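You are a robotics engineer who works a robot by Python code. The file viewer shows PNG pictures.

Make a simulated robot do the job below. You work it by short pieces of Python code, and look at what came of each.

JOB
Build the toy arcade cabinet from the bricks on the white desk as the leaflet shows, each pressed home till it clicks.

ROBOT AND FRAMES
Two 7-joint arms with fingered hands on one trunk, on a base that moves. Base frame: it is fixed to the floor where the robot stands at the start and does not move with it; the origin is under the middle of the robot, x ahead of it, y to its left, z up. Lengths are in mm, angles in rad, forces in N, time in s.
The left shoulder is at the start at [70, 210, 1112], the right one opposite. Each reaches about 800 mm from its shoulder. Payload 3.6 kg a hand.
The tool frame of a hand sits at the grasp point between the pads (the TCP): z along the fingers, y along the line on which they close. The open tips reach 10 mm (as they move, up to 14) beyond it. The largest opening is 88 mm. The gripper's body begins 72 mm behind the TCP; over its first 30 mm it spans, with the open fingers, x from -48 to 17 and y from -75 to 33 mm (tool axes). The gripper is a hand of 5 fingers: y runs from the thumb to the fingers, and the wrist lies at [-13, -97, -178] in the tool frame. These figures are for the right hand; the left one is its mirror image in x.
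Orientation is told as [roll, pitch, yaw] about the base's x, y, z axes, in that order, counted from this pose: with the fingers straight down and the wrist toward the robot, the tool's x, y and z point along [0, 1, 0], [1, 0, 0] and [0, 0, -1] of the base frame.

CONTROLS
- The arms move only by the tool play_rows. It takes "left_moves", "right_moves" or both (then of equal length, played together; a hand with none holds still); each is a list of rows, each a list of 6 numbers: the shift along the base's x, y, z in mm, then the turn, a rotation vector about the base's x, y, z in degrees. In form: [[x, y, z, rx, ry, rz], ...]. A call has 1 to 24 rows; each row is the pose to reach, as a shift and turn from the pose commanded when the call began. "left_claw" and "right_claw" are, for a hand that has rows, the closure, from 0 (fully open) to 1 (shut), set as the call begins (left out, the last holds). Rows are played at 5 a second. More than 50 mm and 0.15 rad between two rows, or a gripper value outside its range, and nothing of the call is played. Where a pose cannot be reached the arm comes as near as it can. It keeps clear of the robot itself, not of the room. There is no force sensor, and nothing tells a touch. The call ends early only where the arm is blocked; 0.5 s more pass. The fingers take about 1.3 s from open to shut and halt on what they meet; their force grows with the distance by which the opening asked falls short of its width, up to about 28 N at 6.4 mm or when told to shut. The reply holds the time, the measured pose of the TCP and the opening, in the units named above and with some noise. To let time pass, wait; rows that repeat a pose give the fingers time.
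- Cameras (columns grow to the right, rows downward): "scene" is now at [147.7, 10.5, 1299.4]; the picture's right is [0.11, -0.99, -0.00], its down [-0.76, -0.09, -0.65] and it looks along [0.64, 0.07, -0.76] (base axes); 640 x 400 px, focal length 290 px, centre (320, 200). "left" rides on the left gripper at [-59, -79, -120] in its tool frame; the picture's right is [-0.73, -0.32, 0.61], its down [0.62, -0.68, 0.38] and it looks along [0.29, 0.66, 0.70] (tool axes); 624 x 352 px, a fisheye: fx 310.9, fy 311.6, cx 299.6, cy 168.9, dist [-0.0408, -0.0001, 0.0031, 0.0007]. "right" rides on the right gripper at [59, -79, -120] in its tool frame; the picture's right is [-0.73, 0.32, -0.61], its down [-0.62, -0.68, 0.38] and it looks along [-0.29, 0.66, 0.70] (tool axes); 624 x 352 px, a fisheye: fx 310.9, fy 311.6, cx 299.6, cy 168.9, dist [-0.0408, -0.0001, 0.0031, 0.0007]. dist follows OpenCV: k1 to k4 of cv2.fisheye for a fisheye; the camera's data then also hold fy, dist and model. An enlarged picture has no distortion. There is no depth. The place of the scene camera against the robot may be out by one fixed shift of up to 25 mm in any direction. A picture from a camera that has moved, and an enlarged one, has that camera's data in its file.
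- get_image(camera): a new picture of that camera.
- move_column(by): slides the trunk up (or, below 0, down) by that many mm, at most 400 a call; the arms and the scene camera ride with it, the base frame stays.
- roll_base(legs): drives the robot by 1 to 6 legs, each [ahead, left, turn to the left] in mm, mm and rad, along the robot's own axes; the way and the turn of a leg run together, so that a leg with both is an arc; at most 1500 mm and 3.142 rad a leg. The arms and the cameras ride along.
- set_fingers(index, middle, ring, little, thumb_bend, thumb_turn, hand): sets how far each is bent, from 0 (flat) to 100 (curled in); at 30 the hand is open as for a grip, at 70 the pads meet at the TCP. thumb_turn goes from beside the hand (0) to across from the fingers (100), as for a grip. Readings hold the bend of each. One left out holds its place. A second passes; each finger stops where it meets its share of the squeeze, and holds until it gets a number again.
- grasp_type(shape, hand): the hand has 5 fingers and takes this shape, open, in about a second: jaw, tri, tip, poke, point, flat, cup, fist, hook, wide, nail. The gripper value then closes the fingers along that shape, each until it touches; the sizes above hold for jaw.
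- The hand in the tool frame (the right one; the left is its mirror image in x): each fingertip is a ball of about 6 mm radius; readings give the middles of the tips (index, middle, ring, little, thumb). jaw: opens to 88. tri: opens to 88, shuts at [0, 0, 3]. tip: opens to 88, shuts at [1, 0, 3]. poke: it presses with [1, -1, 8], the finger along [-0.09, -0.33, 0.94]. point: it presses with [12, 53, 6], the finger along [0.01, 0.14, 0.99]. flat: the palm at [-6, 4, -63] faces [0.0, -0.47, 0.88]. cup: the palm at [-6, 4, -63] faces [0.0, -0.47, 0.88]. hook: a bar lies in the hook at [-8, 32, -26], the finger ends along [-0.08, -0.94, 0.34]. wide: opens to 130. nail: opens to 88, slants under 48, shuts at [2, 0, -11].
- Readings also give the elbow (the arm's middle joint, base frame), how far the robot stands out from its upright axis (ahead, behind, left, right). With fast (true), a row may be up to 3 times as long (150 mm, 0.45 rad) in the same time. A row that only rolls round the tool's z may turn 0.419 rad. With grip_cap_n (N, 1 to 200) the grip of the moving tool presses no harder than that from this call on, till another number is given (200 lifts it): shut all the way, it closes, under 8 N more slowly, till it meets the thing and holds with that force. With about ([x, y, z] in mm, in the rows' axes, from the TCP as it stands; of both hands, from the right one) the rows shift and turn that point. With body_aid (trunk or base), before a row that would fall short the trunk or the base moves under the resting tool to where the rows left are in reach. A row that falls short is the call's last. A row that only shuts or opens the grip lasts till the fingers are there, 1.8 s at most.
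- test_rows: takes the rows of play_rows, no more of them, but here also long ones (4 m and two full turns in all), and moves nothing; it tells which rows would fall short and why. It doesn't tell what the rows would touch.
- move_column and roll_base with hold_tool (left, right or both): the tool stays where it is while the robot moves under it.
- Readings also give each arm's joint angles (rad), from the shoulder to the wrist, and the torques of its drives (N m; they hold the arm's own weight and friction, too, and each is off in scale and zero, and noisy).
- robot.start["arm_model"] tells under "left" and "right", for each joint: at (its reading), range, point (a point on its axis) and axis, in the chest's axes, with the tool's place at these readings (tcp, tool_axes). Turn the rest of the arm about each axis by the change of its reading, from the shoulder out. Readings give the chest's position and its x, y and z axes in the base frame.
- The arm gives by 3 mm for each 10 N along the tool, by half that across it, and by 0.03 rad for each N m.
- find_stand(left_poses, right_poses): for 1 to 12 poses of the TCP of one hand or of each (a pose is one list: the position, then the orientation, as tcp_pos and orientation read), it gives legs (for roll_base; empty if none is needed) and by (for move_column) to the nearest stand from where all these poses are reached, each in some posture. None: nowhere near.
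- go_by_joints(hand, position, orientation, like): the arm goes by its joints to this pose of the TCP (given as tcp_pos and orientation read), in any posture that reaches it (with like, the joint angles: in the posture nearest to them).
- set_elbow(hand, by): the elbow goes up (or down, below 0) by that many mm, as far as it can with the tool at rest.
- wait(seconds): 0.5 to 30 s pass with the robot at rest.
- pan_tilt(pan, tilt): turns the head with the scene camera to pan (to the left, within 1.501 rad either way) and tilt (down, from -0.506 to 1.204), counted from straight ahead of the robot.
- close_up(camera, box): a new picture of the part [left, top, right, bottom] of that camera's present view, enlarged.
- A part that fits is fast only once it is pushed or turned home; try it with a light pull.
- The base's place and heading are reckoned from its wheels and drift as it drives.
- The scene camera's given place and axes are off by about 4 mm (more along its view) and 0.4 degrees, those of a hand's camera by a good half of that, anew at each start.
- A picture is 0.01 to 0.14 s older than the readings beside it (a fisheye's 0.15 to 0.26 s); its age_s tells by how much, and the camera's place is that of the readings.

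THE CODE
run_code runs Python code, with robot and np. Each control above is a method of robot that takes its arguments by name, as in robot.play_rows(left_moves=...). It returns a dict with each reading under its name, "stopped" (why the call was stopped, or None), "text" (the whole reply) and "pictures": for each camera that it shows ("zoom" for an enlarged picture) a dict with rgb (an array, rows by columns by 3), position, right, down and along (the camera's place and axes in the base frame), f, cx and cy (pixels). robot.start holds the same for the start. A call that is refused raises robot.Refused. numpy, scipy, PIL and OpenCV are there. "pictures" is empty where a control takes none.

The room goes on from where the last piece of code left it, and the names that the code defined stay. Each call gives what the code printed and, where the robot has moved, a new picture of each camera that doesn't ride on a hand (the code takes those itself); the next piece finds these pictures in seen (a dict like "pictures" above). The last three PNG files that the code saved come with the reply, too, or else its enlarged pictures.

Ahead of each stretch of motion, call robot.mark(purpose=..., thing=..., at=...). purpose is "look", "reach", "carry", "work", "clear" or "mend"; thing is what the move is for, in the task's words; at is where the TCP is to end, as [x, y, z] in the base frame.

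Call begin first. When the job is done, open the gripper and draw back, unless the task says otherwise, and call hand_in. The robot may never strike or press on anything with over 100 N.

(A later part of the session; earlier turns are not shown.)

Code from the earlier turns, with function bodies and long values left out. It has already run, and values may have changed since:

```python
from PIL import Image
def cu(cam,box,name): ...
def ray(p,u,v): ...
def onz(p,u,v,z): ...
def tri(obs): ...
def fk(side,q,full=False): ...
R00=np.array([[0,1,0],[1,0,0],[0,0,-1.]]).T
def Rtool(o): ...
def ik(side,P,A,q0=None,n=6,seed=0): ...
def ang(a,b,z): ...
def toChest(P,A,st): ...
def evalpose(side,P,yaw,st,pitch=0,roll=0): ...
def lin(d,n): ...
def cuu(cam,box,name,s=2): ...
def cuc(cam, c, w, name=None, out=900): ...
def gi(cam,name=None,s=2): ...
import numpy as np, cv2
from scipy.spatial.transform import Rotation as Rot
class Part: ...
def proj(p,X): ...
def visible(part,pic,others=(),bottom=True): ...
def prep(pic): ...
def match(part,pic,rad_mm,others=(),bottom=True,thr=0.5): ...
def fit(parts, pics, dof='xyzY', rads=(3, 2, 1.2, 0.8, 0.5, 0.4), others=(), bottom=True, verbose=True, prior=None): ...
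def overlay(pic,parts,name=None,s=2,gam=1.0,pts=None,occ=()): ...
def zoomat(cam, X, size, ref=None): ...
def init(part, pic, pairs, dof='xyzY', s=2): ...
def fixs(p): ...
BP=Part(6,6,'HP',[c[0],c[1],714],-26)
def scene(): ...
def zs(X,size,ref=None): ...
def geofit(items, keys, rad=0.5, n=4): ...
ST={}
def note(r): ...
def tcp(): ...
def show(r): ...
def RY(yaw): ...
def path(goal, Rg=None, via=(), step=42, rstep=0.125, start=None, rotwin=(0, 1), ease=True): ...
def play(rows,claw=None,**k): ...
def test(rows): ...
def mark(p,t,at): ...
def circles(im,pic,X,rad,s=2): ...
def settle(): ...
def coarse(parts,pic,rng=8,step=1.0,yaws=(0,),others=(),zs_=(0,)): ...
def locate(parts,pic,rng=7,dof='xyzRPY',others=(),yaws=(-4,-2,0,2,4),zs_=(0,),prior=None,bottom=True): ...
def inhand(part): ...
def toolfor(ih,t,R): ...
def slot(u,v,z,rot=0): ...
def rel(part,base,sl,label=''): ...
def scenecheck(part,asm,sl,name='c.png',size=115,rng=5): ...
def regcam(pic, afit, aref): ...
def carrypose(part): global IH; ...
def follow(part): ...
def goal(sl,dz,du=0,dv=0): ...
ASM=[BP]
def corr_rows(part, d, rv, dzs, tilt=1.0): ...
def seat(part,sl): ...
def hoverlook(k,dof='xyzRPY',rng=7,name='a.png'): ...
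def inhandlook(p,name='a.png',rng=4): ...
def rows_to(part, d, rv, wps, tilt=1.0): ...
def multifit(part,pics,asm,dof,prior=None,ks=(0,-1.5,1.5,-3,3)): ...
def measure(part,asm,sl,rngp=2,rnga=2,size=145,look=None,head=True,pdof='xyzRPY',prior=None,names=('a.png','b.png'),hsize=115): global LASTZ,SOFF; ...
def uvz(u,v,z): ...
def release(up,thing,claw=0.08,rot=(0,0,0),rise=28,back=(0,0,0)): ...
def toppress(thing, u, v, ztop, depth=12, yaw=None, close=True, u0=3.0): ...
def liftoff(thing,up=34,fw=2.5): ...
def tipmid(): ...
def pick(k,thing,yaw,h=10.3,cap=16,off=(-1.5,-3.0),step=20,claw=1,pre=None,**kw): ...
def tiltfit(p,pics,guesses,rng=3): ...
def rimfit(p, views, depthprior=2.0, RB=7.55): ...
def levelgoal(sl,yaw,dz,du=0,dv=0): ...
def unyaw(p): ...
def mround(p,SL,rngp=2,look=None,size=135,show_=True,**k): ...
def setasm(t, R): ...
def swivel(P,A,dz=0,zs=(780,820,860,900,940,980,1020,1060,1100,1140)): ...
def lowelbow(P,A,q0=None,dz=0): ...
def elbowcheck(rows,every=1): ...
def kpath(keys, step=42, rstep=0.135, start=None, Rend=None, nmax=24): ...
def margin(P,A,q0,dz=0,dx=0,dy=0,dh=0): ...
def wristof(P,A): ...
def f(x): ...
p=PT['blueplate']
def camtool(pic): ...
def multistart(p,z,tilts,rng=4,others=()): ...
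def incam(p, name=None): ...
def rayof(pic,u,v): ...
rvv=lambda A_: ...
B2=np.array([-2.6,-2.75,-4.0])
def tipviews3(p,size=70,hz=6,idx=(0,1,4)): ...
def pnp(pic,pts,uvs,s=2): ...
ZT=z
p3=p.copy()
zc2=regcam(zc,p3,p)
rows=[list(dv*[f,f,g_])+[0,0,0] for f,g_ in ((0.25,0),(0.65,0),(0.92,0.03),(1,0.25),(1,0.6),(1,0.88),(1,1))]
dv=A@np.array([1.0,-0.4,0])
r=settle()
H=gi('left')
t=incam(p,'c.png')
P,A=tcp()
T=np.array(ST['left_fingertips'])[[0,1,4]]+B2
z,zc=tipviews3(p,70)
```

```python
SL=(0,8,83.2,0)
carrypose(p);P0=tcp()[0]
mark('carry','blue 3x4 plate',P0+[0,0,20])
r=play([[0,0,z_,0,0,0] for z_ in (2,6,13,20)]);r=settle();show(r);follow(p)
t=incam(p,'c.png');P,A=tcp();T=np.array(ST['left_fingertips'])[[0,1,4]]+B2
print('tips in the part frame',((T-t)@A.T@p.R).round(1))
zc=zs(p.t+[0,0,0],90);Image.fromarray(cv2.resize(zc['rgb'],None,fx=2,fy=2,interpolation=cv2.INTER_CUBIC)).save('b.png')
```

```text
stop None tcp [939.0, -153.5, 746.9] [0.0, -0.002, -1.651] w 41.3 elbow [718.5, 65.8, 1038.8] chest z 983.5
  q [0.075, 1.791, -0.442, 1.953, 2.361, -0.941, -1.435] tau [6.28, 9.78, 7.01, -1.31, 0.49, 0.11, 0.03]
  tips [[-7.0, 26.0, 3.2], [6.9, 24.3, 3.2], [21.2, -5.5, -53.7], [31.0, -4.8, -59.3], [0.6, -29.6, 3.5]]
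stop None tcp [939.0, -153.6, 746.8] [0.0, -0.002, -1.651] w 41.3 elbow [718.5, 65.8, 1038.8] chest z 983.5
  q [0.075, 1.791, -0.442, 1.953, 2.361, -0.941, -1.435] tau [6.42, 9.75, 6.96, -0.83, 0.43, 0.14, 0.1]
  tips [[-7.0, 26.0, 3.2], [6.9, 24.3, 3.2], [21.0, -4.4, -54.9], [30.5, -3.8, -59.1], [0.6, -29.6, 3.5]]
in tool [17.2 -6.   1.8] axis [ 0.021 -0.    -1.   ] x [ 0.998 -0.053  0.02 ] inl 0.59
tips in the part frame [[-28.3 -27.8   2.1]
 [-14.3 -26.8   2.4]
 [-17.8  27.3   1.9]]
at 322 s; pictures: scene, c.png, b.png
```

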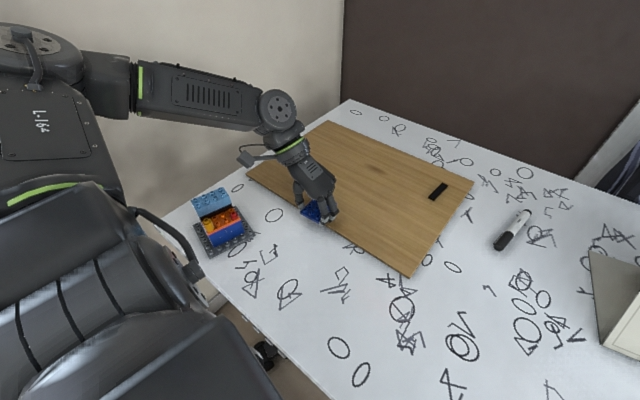

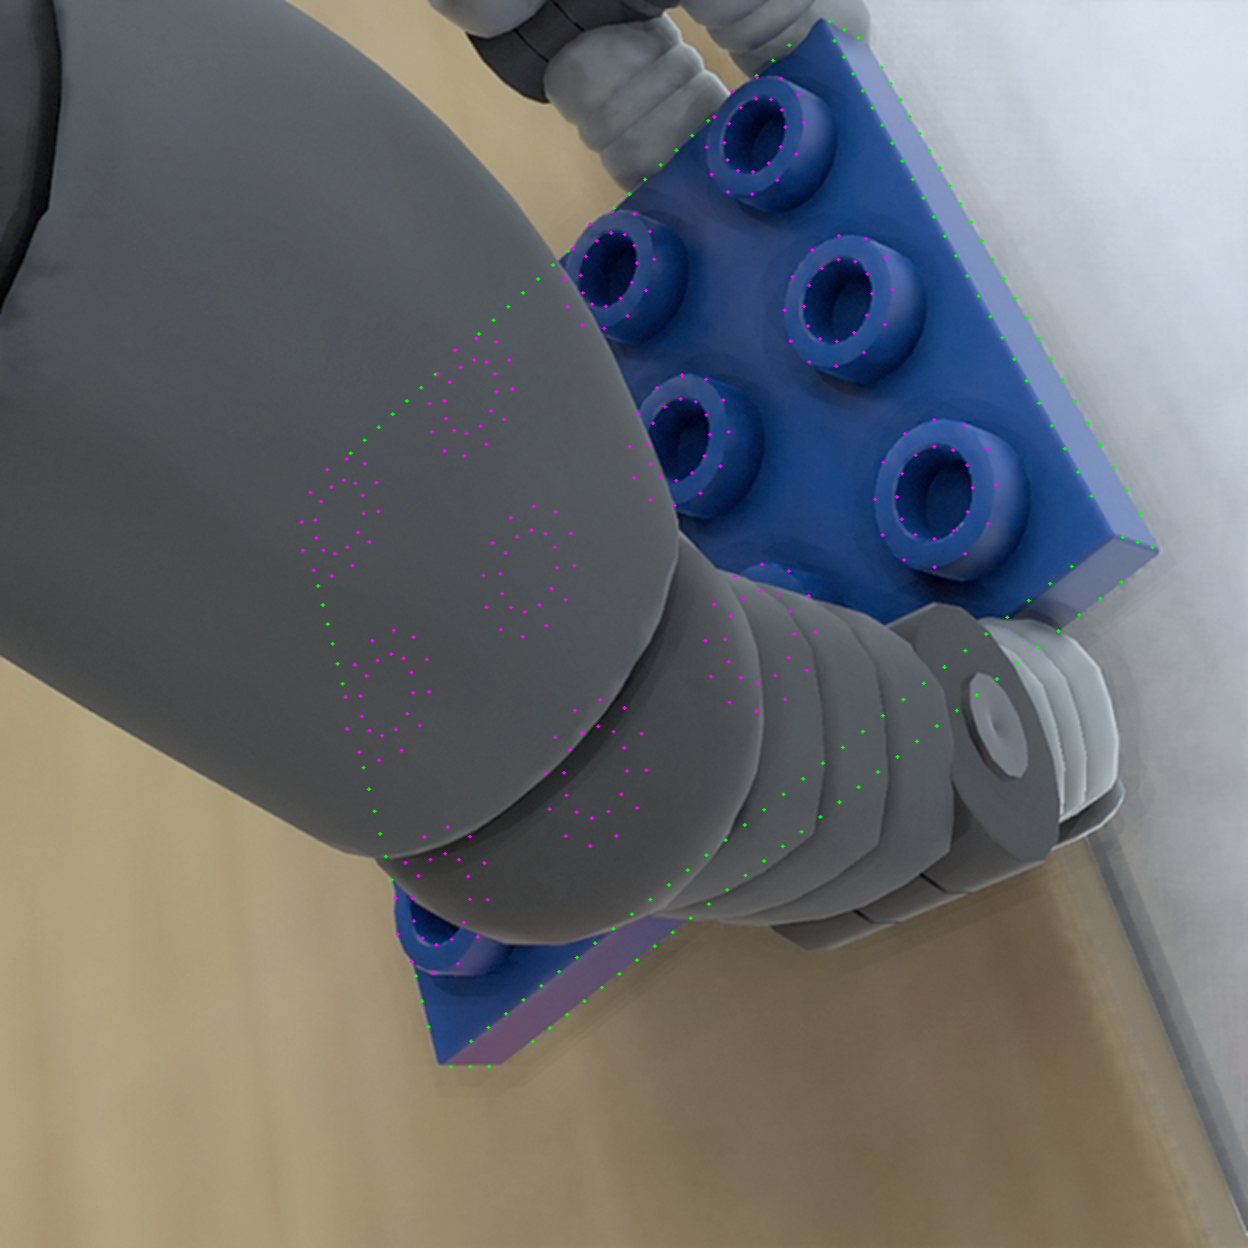

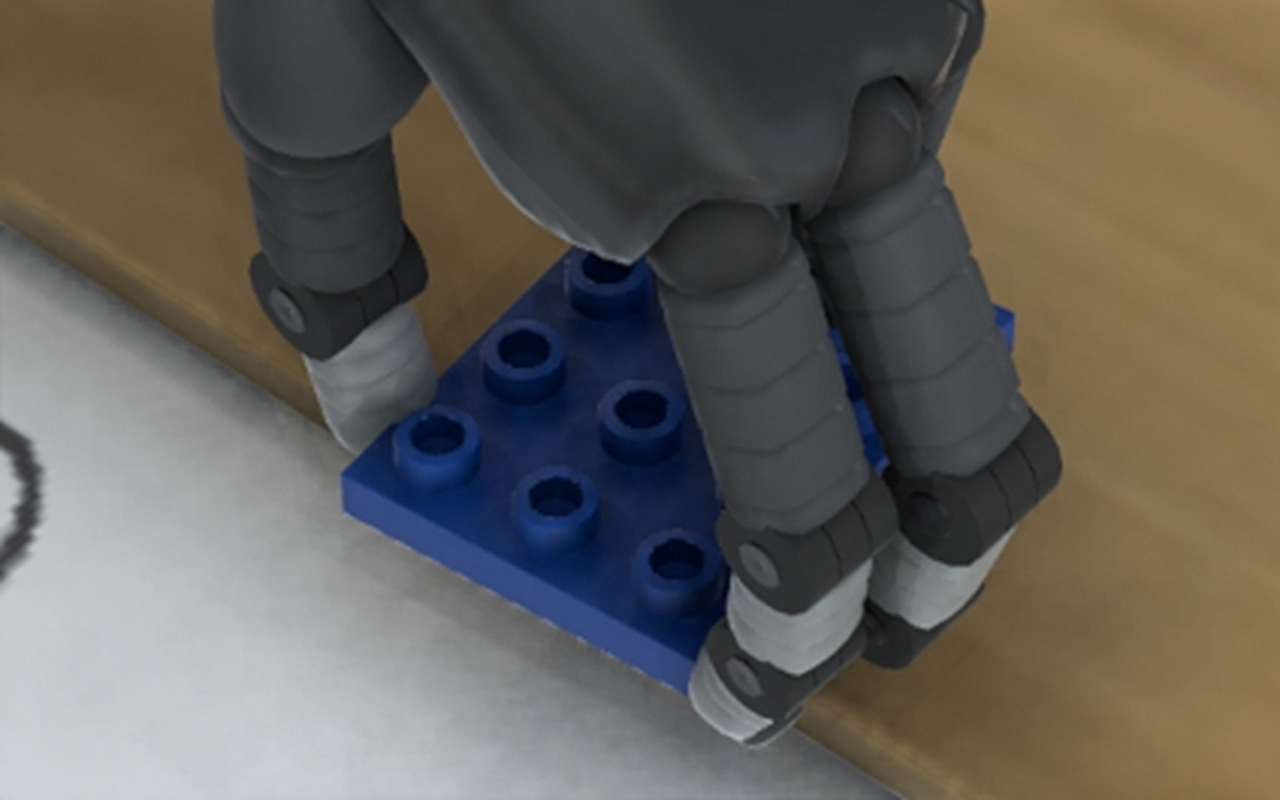

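```python
carrypose(p);g,Ag=goal(SL,15);e_=Rot.from_matrix(Ag@R00.T).as_euler('xyz',degrees=True);print(g,e_)
P0=tcp()[0]
rows=kpath([(P0+[-14,16,48],-97),(g+[55,-62,24],-106),(g+[10,-11,12],-113),(g,e_[2])],Rend=Ag,step=30);print(len(rows))
if test(rows+[list(np.array(rows[-1])+[0,0,-14,0,0,0])]):
    mark('carry','blue 3x4 plate',g)
    r=play(rows);r=settle();show(r);follow(p)
    if ST['left_width']>30:
        t=incam(p)
        d,rv=measure(p,ASM,SL,rngp=1,rnga=4,look=BP.t+uvz(0,0,62),size=150)
```

```text
[810.05567776   4.23262179 815.46157524] [   1.36080885   -0.17527948 -114.89688094]
11
every row is in reach
left fingertips at the last pose, as now bent (base frame): [[791.0, -16.0, 797.0], [804.0, -21.0, 798.0], [828.0, 0.0, 856.0], [837.0, -4.0, 860.0], [821.0, 32.0, 797.0]]
stop None tcp [808.5, 3.8, 813.9] [0.022, -0.005, -2.001] w 41.2 elbow [598.4, 54.4, 1124.1] chest z 982.0
  q [0.632, 2.239, -1.154, 1.918, 2.58, -1.403, -2.248] tau [1.08, 8.36, 5.86, -2.37, 0.33, -0.17, 0.06]
  tips [[-7.0, 26.0, 3.2], [6.8, 25.2, 3.4], [21.0, -4.4, -54.9], [30.5, -3.8, -59.1], [0.6, -29.6, 3.5]]
stop None tcp [808.5, 3.7, 813.8] [0.02, -0.003, -2.001] w 41.2 elbow [600.5, 50.0, 1124.3] chest z 982.0
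  q [0.63, 2.238, -1.154, 1.918, 2.578, -1.403, -2.246] tau [0.78, 8.88, 6.02, -2.35, 0.41, -0.14, 0.02]
  tips [[-7.0, 26.0, 3.2], [6.8, 25.2, 3.4], [21.0, -4.4, -54.9], [30.5, -3.8, -59.1], [0.6, -29.6, 3.5]]
in tool [17.  -6.1  1.8] axis [ 0.028  0.001 -1.   ] x [ 0.998 -0.049  0.028] inl 0.57
fit pos [825.55  -5.38 714.85] yaw,pitch,roll [-2.2e+01 -6.0e-02  2.0e-02] inl 0.83 med 0.083 N 1163 sd [0.03 0.04 0.11 0.04 0.03 0.03]
head inl 0.68 [-0.6 -6.5 -2.2]
joint pos [826.78   2.27 813.09] yaw,pitch,roll [-22.07   0.39  -0.24] inl 0.57 med 0.077
=> off u,v,z [-1.61 -0.42 15.04] rot about u,v,z [-0.26  0.45 -0.07]
at 326 s; pictures: scene, b.png, a.png
```

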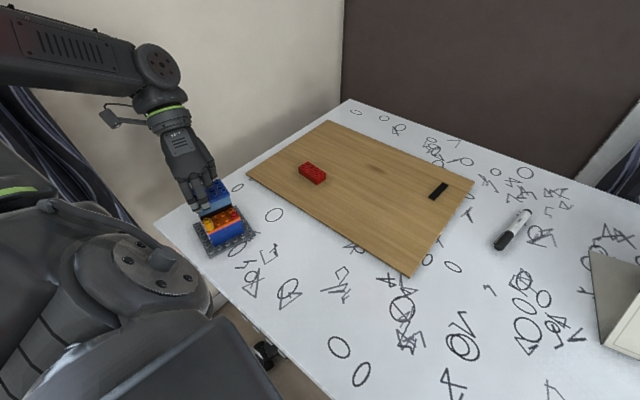

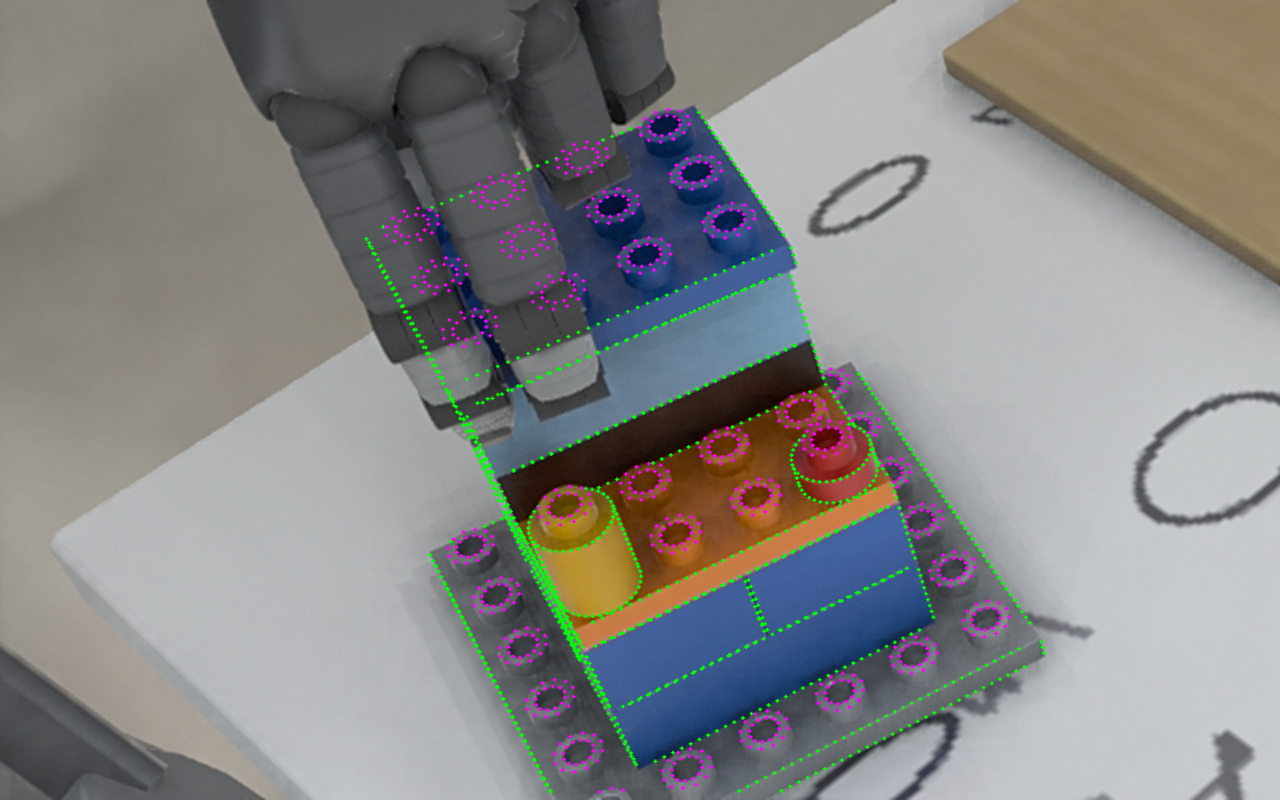

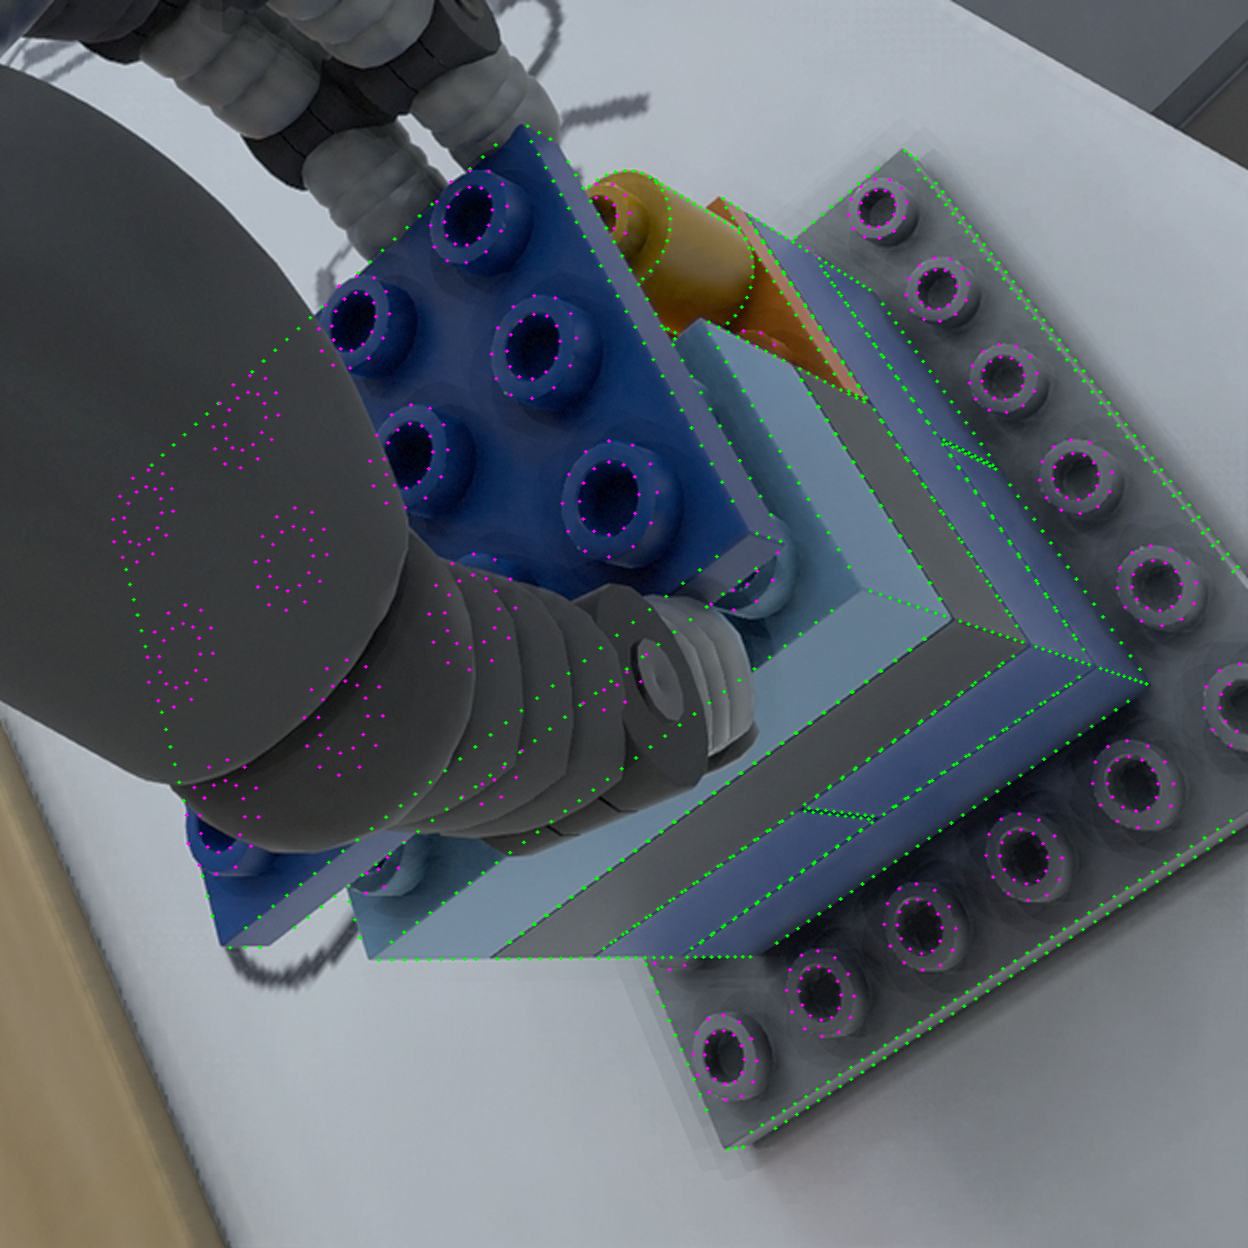

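```python
carrypose(p);rows=rows_to(p,d,rv*np.array([1,0.3,1]),[(0,0,11.5),(0,0,7.5),(0,0,5.5)])
mark('carry','blue 3x4 plate',tcp()[0]+rows[-1][:3]);r=play(rows);r=settle();follow(p)
d,rv=measure(p,ASM,SL,rngp=2,rnga=2,look=BP.t+uvz(0,0,62),size=150)
```

```text
stop None tcp [810.7, 4.7, 803.4] [0.023, 0.001, -2.0] w 41.2 elbow [602.5, 55.0, 1119.7] chest z 982.0
  q [0.63, 2.22, -1.169, 1.918, 2.562, -1.375, -2.25] tau [0.75, 8.85, 6.02, -2.12, 0.3, -0.16, 0.11]
  tips [[-7.0, 26.0, 3.2], [6.8, 25.2, 3.4], [21.0, -4.4, -54.9], [30.5, -3.8, -59.1], [0.6, -29.6, 3.5]]
fit pos [825.47  -4.65 714.8 ] yaw,pitch,roll [-21.92  -0.03  -0.06] inl 0.83 med 0.083 N 1117 sd [0.03 0.04 0.11 0.04 0.03 0.03]
head inl 0.70 [-0.6 -7.3 -2.2]
joint pos [829.04   3.09 802.83] yaw,pitch,roll [-22.05   0.32   0.21] inl 0.56 med 0.072
=> off u,v,z [0.47 0.42 4.84] rot about u,v,z [ 0.28  0.35 -0.13]
at 327 s; pictures: scene, b.png, a.png
```

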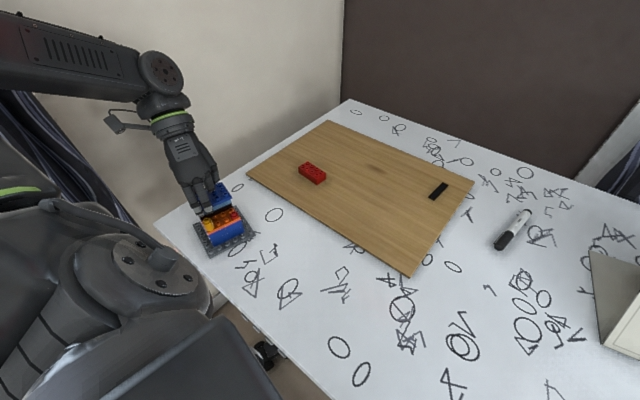

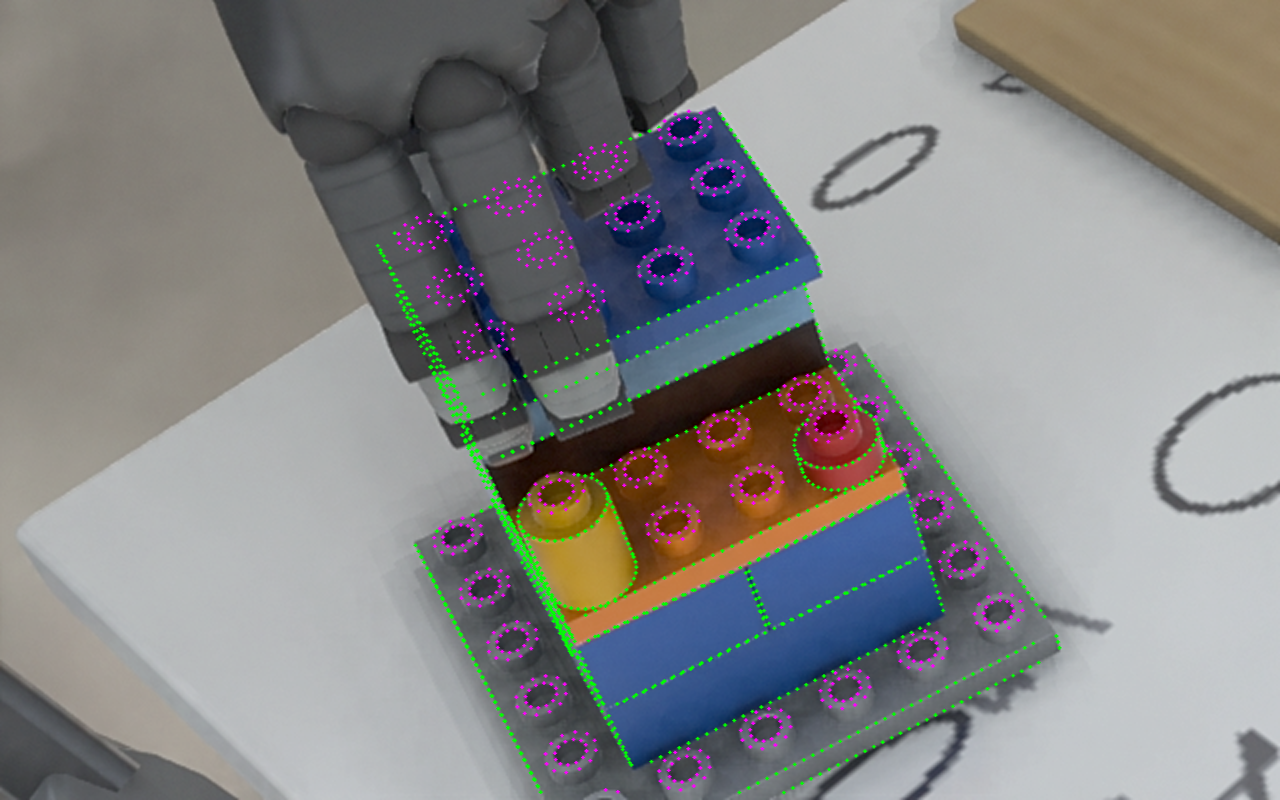

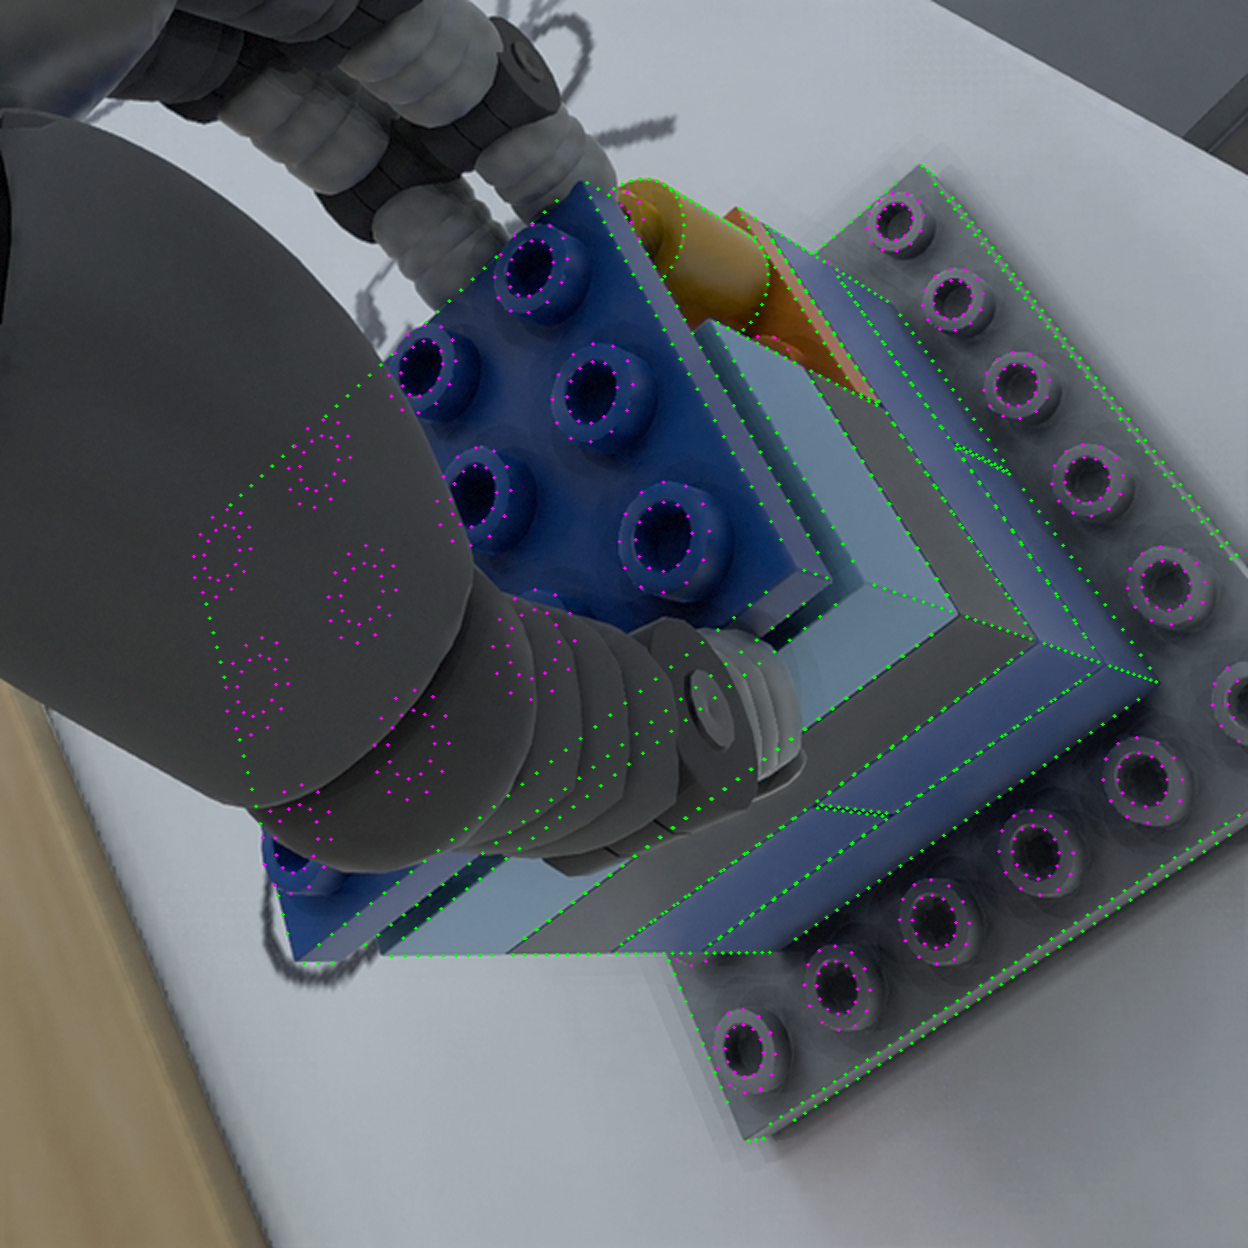

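```python
carrypose(p);rows=rows_to(p,d,rv*np.array([0.7,0,0.7]),[(0,0,4.6),(0,0,3.5),(0,0,2.4)])
mark('work','blue 3x4 plate',tcp()[0]+rows[-1][:3]);r=play(rows);r=settle();follow(p)
d,rv=measure(p,ASM,SL,rngp=2,rnga=2,look=BP.t+uvz(0,0,62),size=150)
```

```text
stop None tcp [809.7, 4.9, 802.5] [0.023, 0.003, -2.0] w 41.2 elbow [602.9, 57.1, 1120.9] chest z 982.0
  q [0.632, 2.218, -1.175, 1.922, 2.56, -1.37, -2.25] tau [1.31, 8.9, 5.22, -1.83, 0.33, -0.13, -0.01]
  tips [[-7.0, 26.0, 3.2], [6.6, 24.9, 2.6], [21.0, -4.4, -54.9], [30.5, -3.8, -59.1], [0.6, -29.6, 3.5]]
fit pos [826.02  -5.06 714.64] yaw,pitch,roll [-21.96  -0.1   -0.12] inl 0.83 med 0.085 N 1117 sd [0.03 0.04 0.11 0.04 0.03 0.03]
head inl 0.70 [-1.1 -6.7 -2. ]
joint pos [828.93   2.73 801.49] yaw,pitch,roll [-21.85  -0.34   0.25] inl 0.57 med 0.074
=> off u,v,z [-0.07  0.13  3.67] rot about u,v,z [ 0.37 -0.24  0.11]
at 329 s; pictures: scene, b.png, a.png
```

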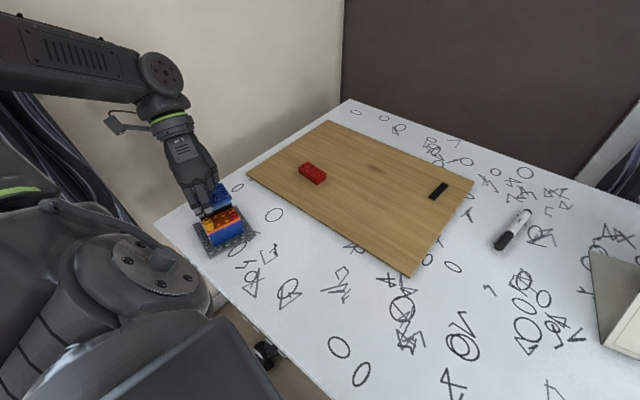

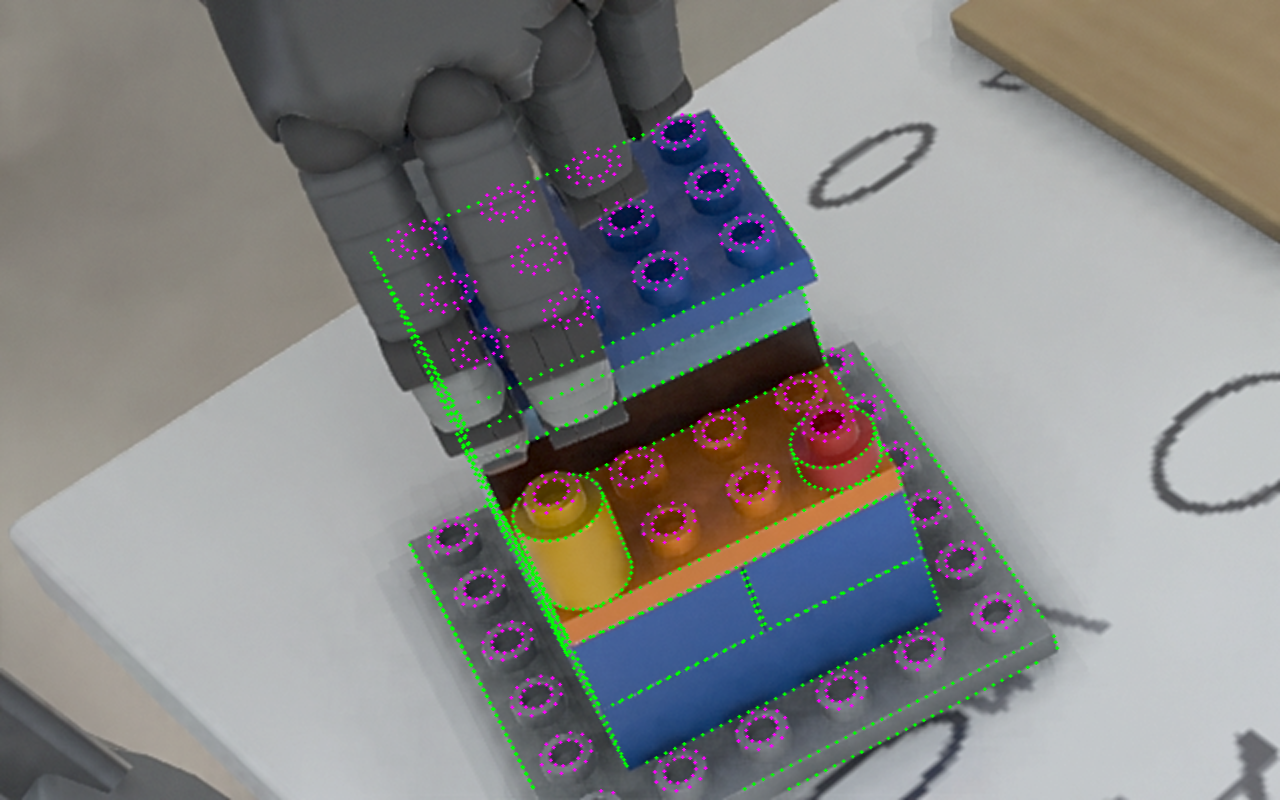

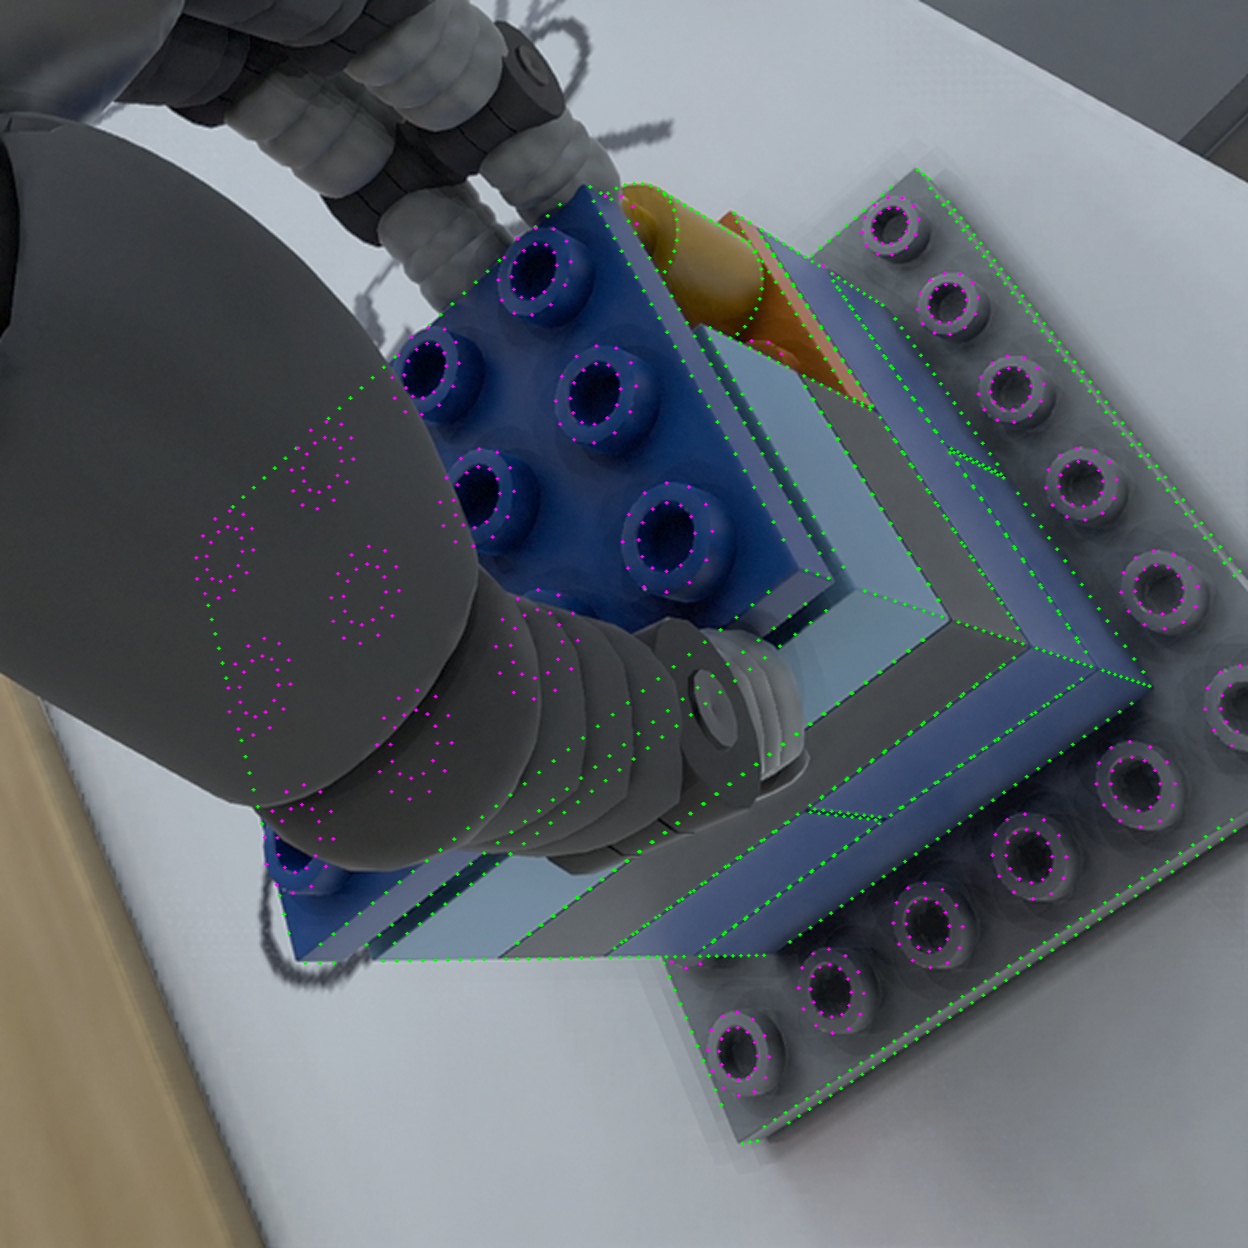

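```python
P,A=tcp()
rows=[[0,0,z_,0,0,0] for z_ in (0.8,1.2,3,10,18,22)]
Ag=RY(BP.ypr[0]-90);c=BP.t+uvz(0,16,0)+Ag@[0,3,0];rv_=list(np.degrees(Rot.from_matrix(Ag@A.T).as_rotvec()))
if test(rows+[list(np.r_[c[:2]-P[:2],z_-P[2]])+rv_ for z_ in (822,810,798)]):
    mark('clear','blue 3x4 plate',P+[0,0,22])
    r=play(rows,claw=0.34);r=settle()
    d,rv=measure(p,ASM,SL,rngp=2,rnga=2,look=BP.t+uvz(0,0,62),size=150)
```

```text
every row is in reach
left fingertips at the last pose, as now bent (base frame): [[815.0, -15.0, 795.0], [828.0, -20.0, 795.0], [852.0, 2.0, 853.0], [861.0, -1.0, 857.0], [842.0, 34.0, 795.0]]
stop None tcp [809.2, 4.5, 824.3] [0.023, 0.003, -2.0] w 57.7 elbow [599.2, 50.0, 1132.4] chest z 981.7
  q [0.6, 2.262, -1.121, 1.915, 2.604, -1.41, -2.257] tau [0.71, 9.11, 5.95, -2.67, 0.53, -0.34, -0.02]
  tips [[-6.7, 35.2, 2.9], [7.5, 34.3, 3.1], [21.0, -6.3, -46.0], [30.0, -7.1, -52.4], [0.3, -35.8, 2.0]]
fit pos [824.05  -5.78 713.18] yaw,pitch,roll [-22.12  -0.     0.03] inl 0.83 med 0.085 N 1123 sd [0.03 0.04 0.12 0.04 0.03 0.03]
head inl 0.71 [ 0.9 -6.  -0.5]
joint pos [826.98   1.73 800.16] yaw,pitch,roll [-22.13  -0.18   0.52] inl 0.65 med 0.070
=> off u,v,z [-0.1   0.1   3.77] rot about u,v,z [ 0.49 -0.18 -0.01]
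at 331 s; pictures: scene, b.png, a.png
```

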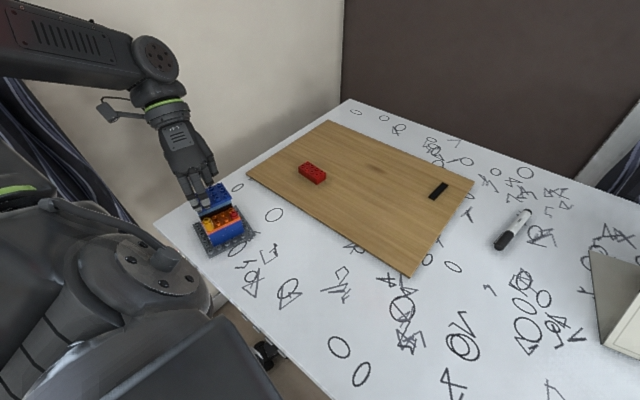

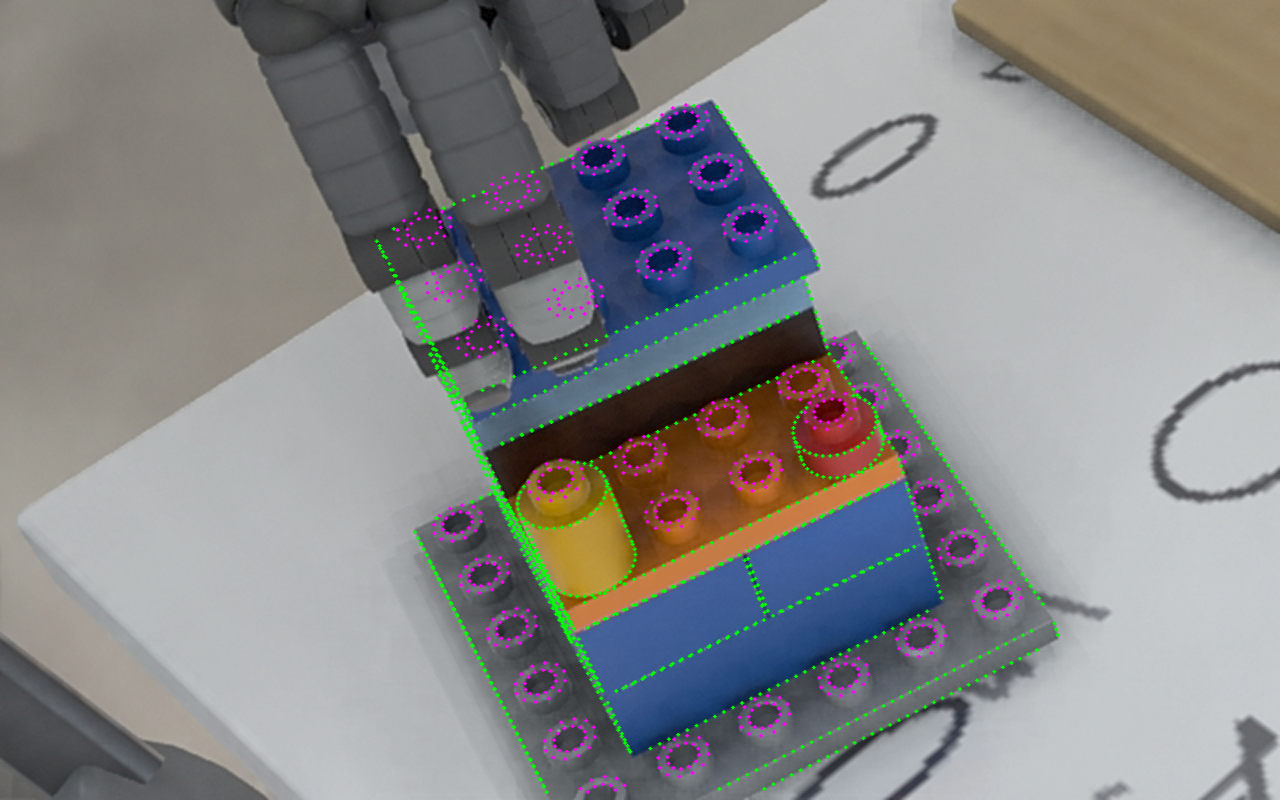

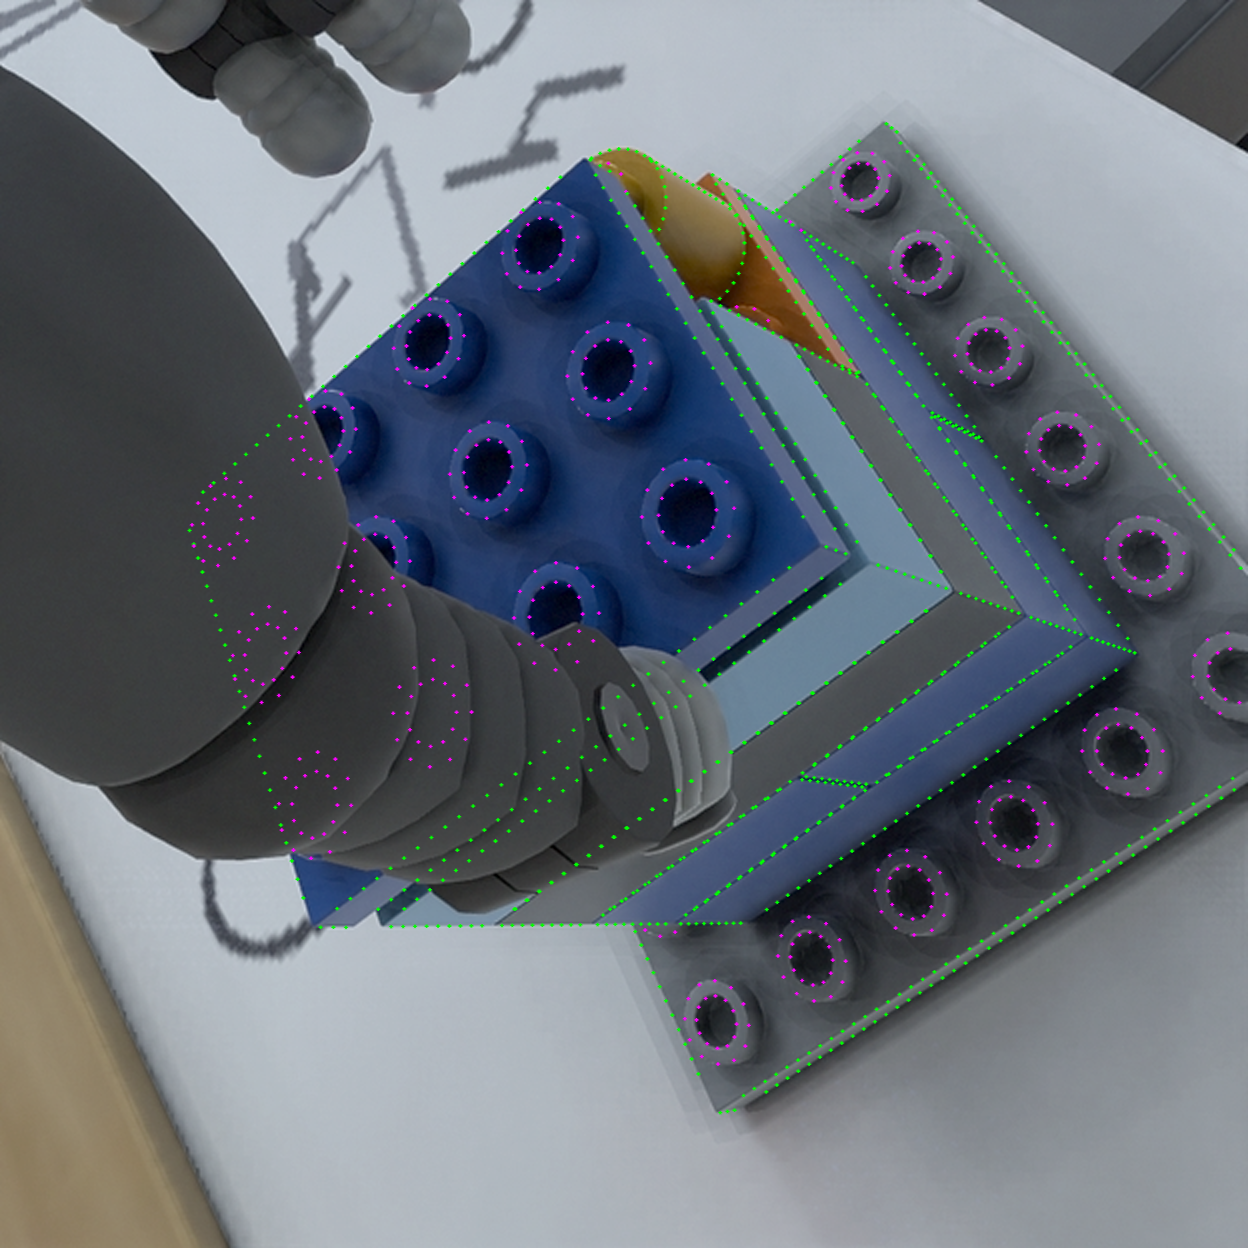

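```python
P,A=tcp();Ag=RY(BP.ypr[0]-90);c=BP.t+uvz(2,18,0)+Ag@[0,3,0];rv_=np.degrees(Rot.from_matrix(Ag@A.T).as_rotvec());dxy=c[:2]-P[:2];print(dxy)
rows=[list(np.r_[dxy*f,z_-P[2],rv_*f]) for f,z_ in ((0.15,824.3),(0.45,824.3),(0.78,824),(0.96,823),(1,820.5),(1,817),(1,813),(1,808),(1,803),(1,798.4))]
if test(rows):
    mark('work','blue 3x4 plate',[c[0],c[1],809.4])
    r=play(rows,claw=1,grip_cap_n=28);r=settle();show(r);print('give',tcp()[0][2]-798.4)
    p.t=p.t-[0,0,3]
    d,rv=measure(p,ASM,SL,rngp=2,rnga=2,look=BP.t+uvz(0,0,62),size=150)
```

```text
[22.34632626  3.26370382]
every row is in reach
left fingertips at the last pose, as now bent (base frame): [[812.0, -22.0, 796.0], [825.0, -28.0, 796.0], [854.0, 5.0, 845.0], [862.0, 3.0, 851.0], [846.0, 41.0, 797.0]]
stop None tcp [831.1, 3.5, 812.5] [0.003, -0.004, -1.959] w 16.5 elbow [628.5, 54.1, 1124.2] chest z 981.4
  q [0.501, 2.187, -1.07, 1.836, 2.635, -1.381, -2.232] tau [-2.81, 3.93, -0.06, -2.1, -2.63, 2.44, -0.35]
  tips [[-7.8, 7.4, 2.7], [6.8, 11.7, 2.4], [21.0, -4.9, -48.0], [29.3, -6.5, -52.9], [0.1, -18.4, 1.8]]
stop None tcp [831.2, 3.6, 812.4] [0.0, -0.006, -1.957] w 16.5 elbow [628.5, 54.1, 1124.2] chest z 981.3
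  q [0.501, 2.187, -1.07, 1.836, 2.634, -1.381, -2.232] tau [-2.54, 4.56, -0.25, -2.15, -2.56, 2.31, -0.35]
  tips [[-7.8, 7.4, 2.7], [6.8, 11.7, 2.4], [21.0, -4.9, -48.0], [30.0, -7.5, -53.9], [0.1, -18.4, 1.8]]
give 14.0
fit pos [826.61  -7.39 712.55] yaw,pitch,roll [-21.67  -0.25   2.56] inl 0.53 med 0.135 N 1111 sd [0.04 0.09 0.23 0.07 0.06 0.05]
head inl 0.37 [ 0.4 -0.8 -2.1]
joint pos [830.8    3.33 795.46] yaw,pitch,roll [-21.89  -0.34   2.89] inl 0.57 med 0.117
=> off u,v,z [ 0.31  7.2  -0.89] rot about u,v,z [ 0.33 -0.1  -0.22]
at 335 s; pictures: scene, b.png, a.png
```

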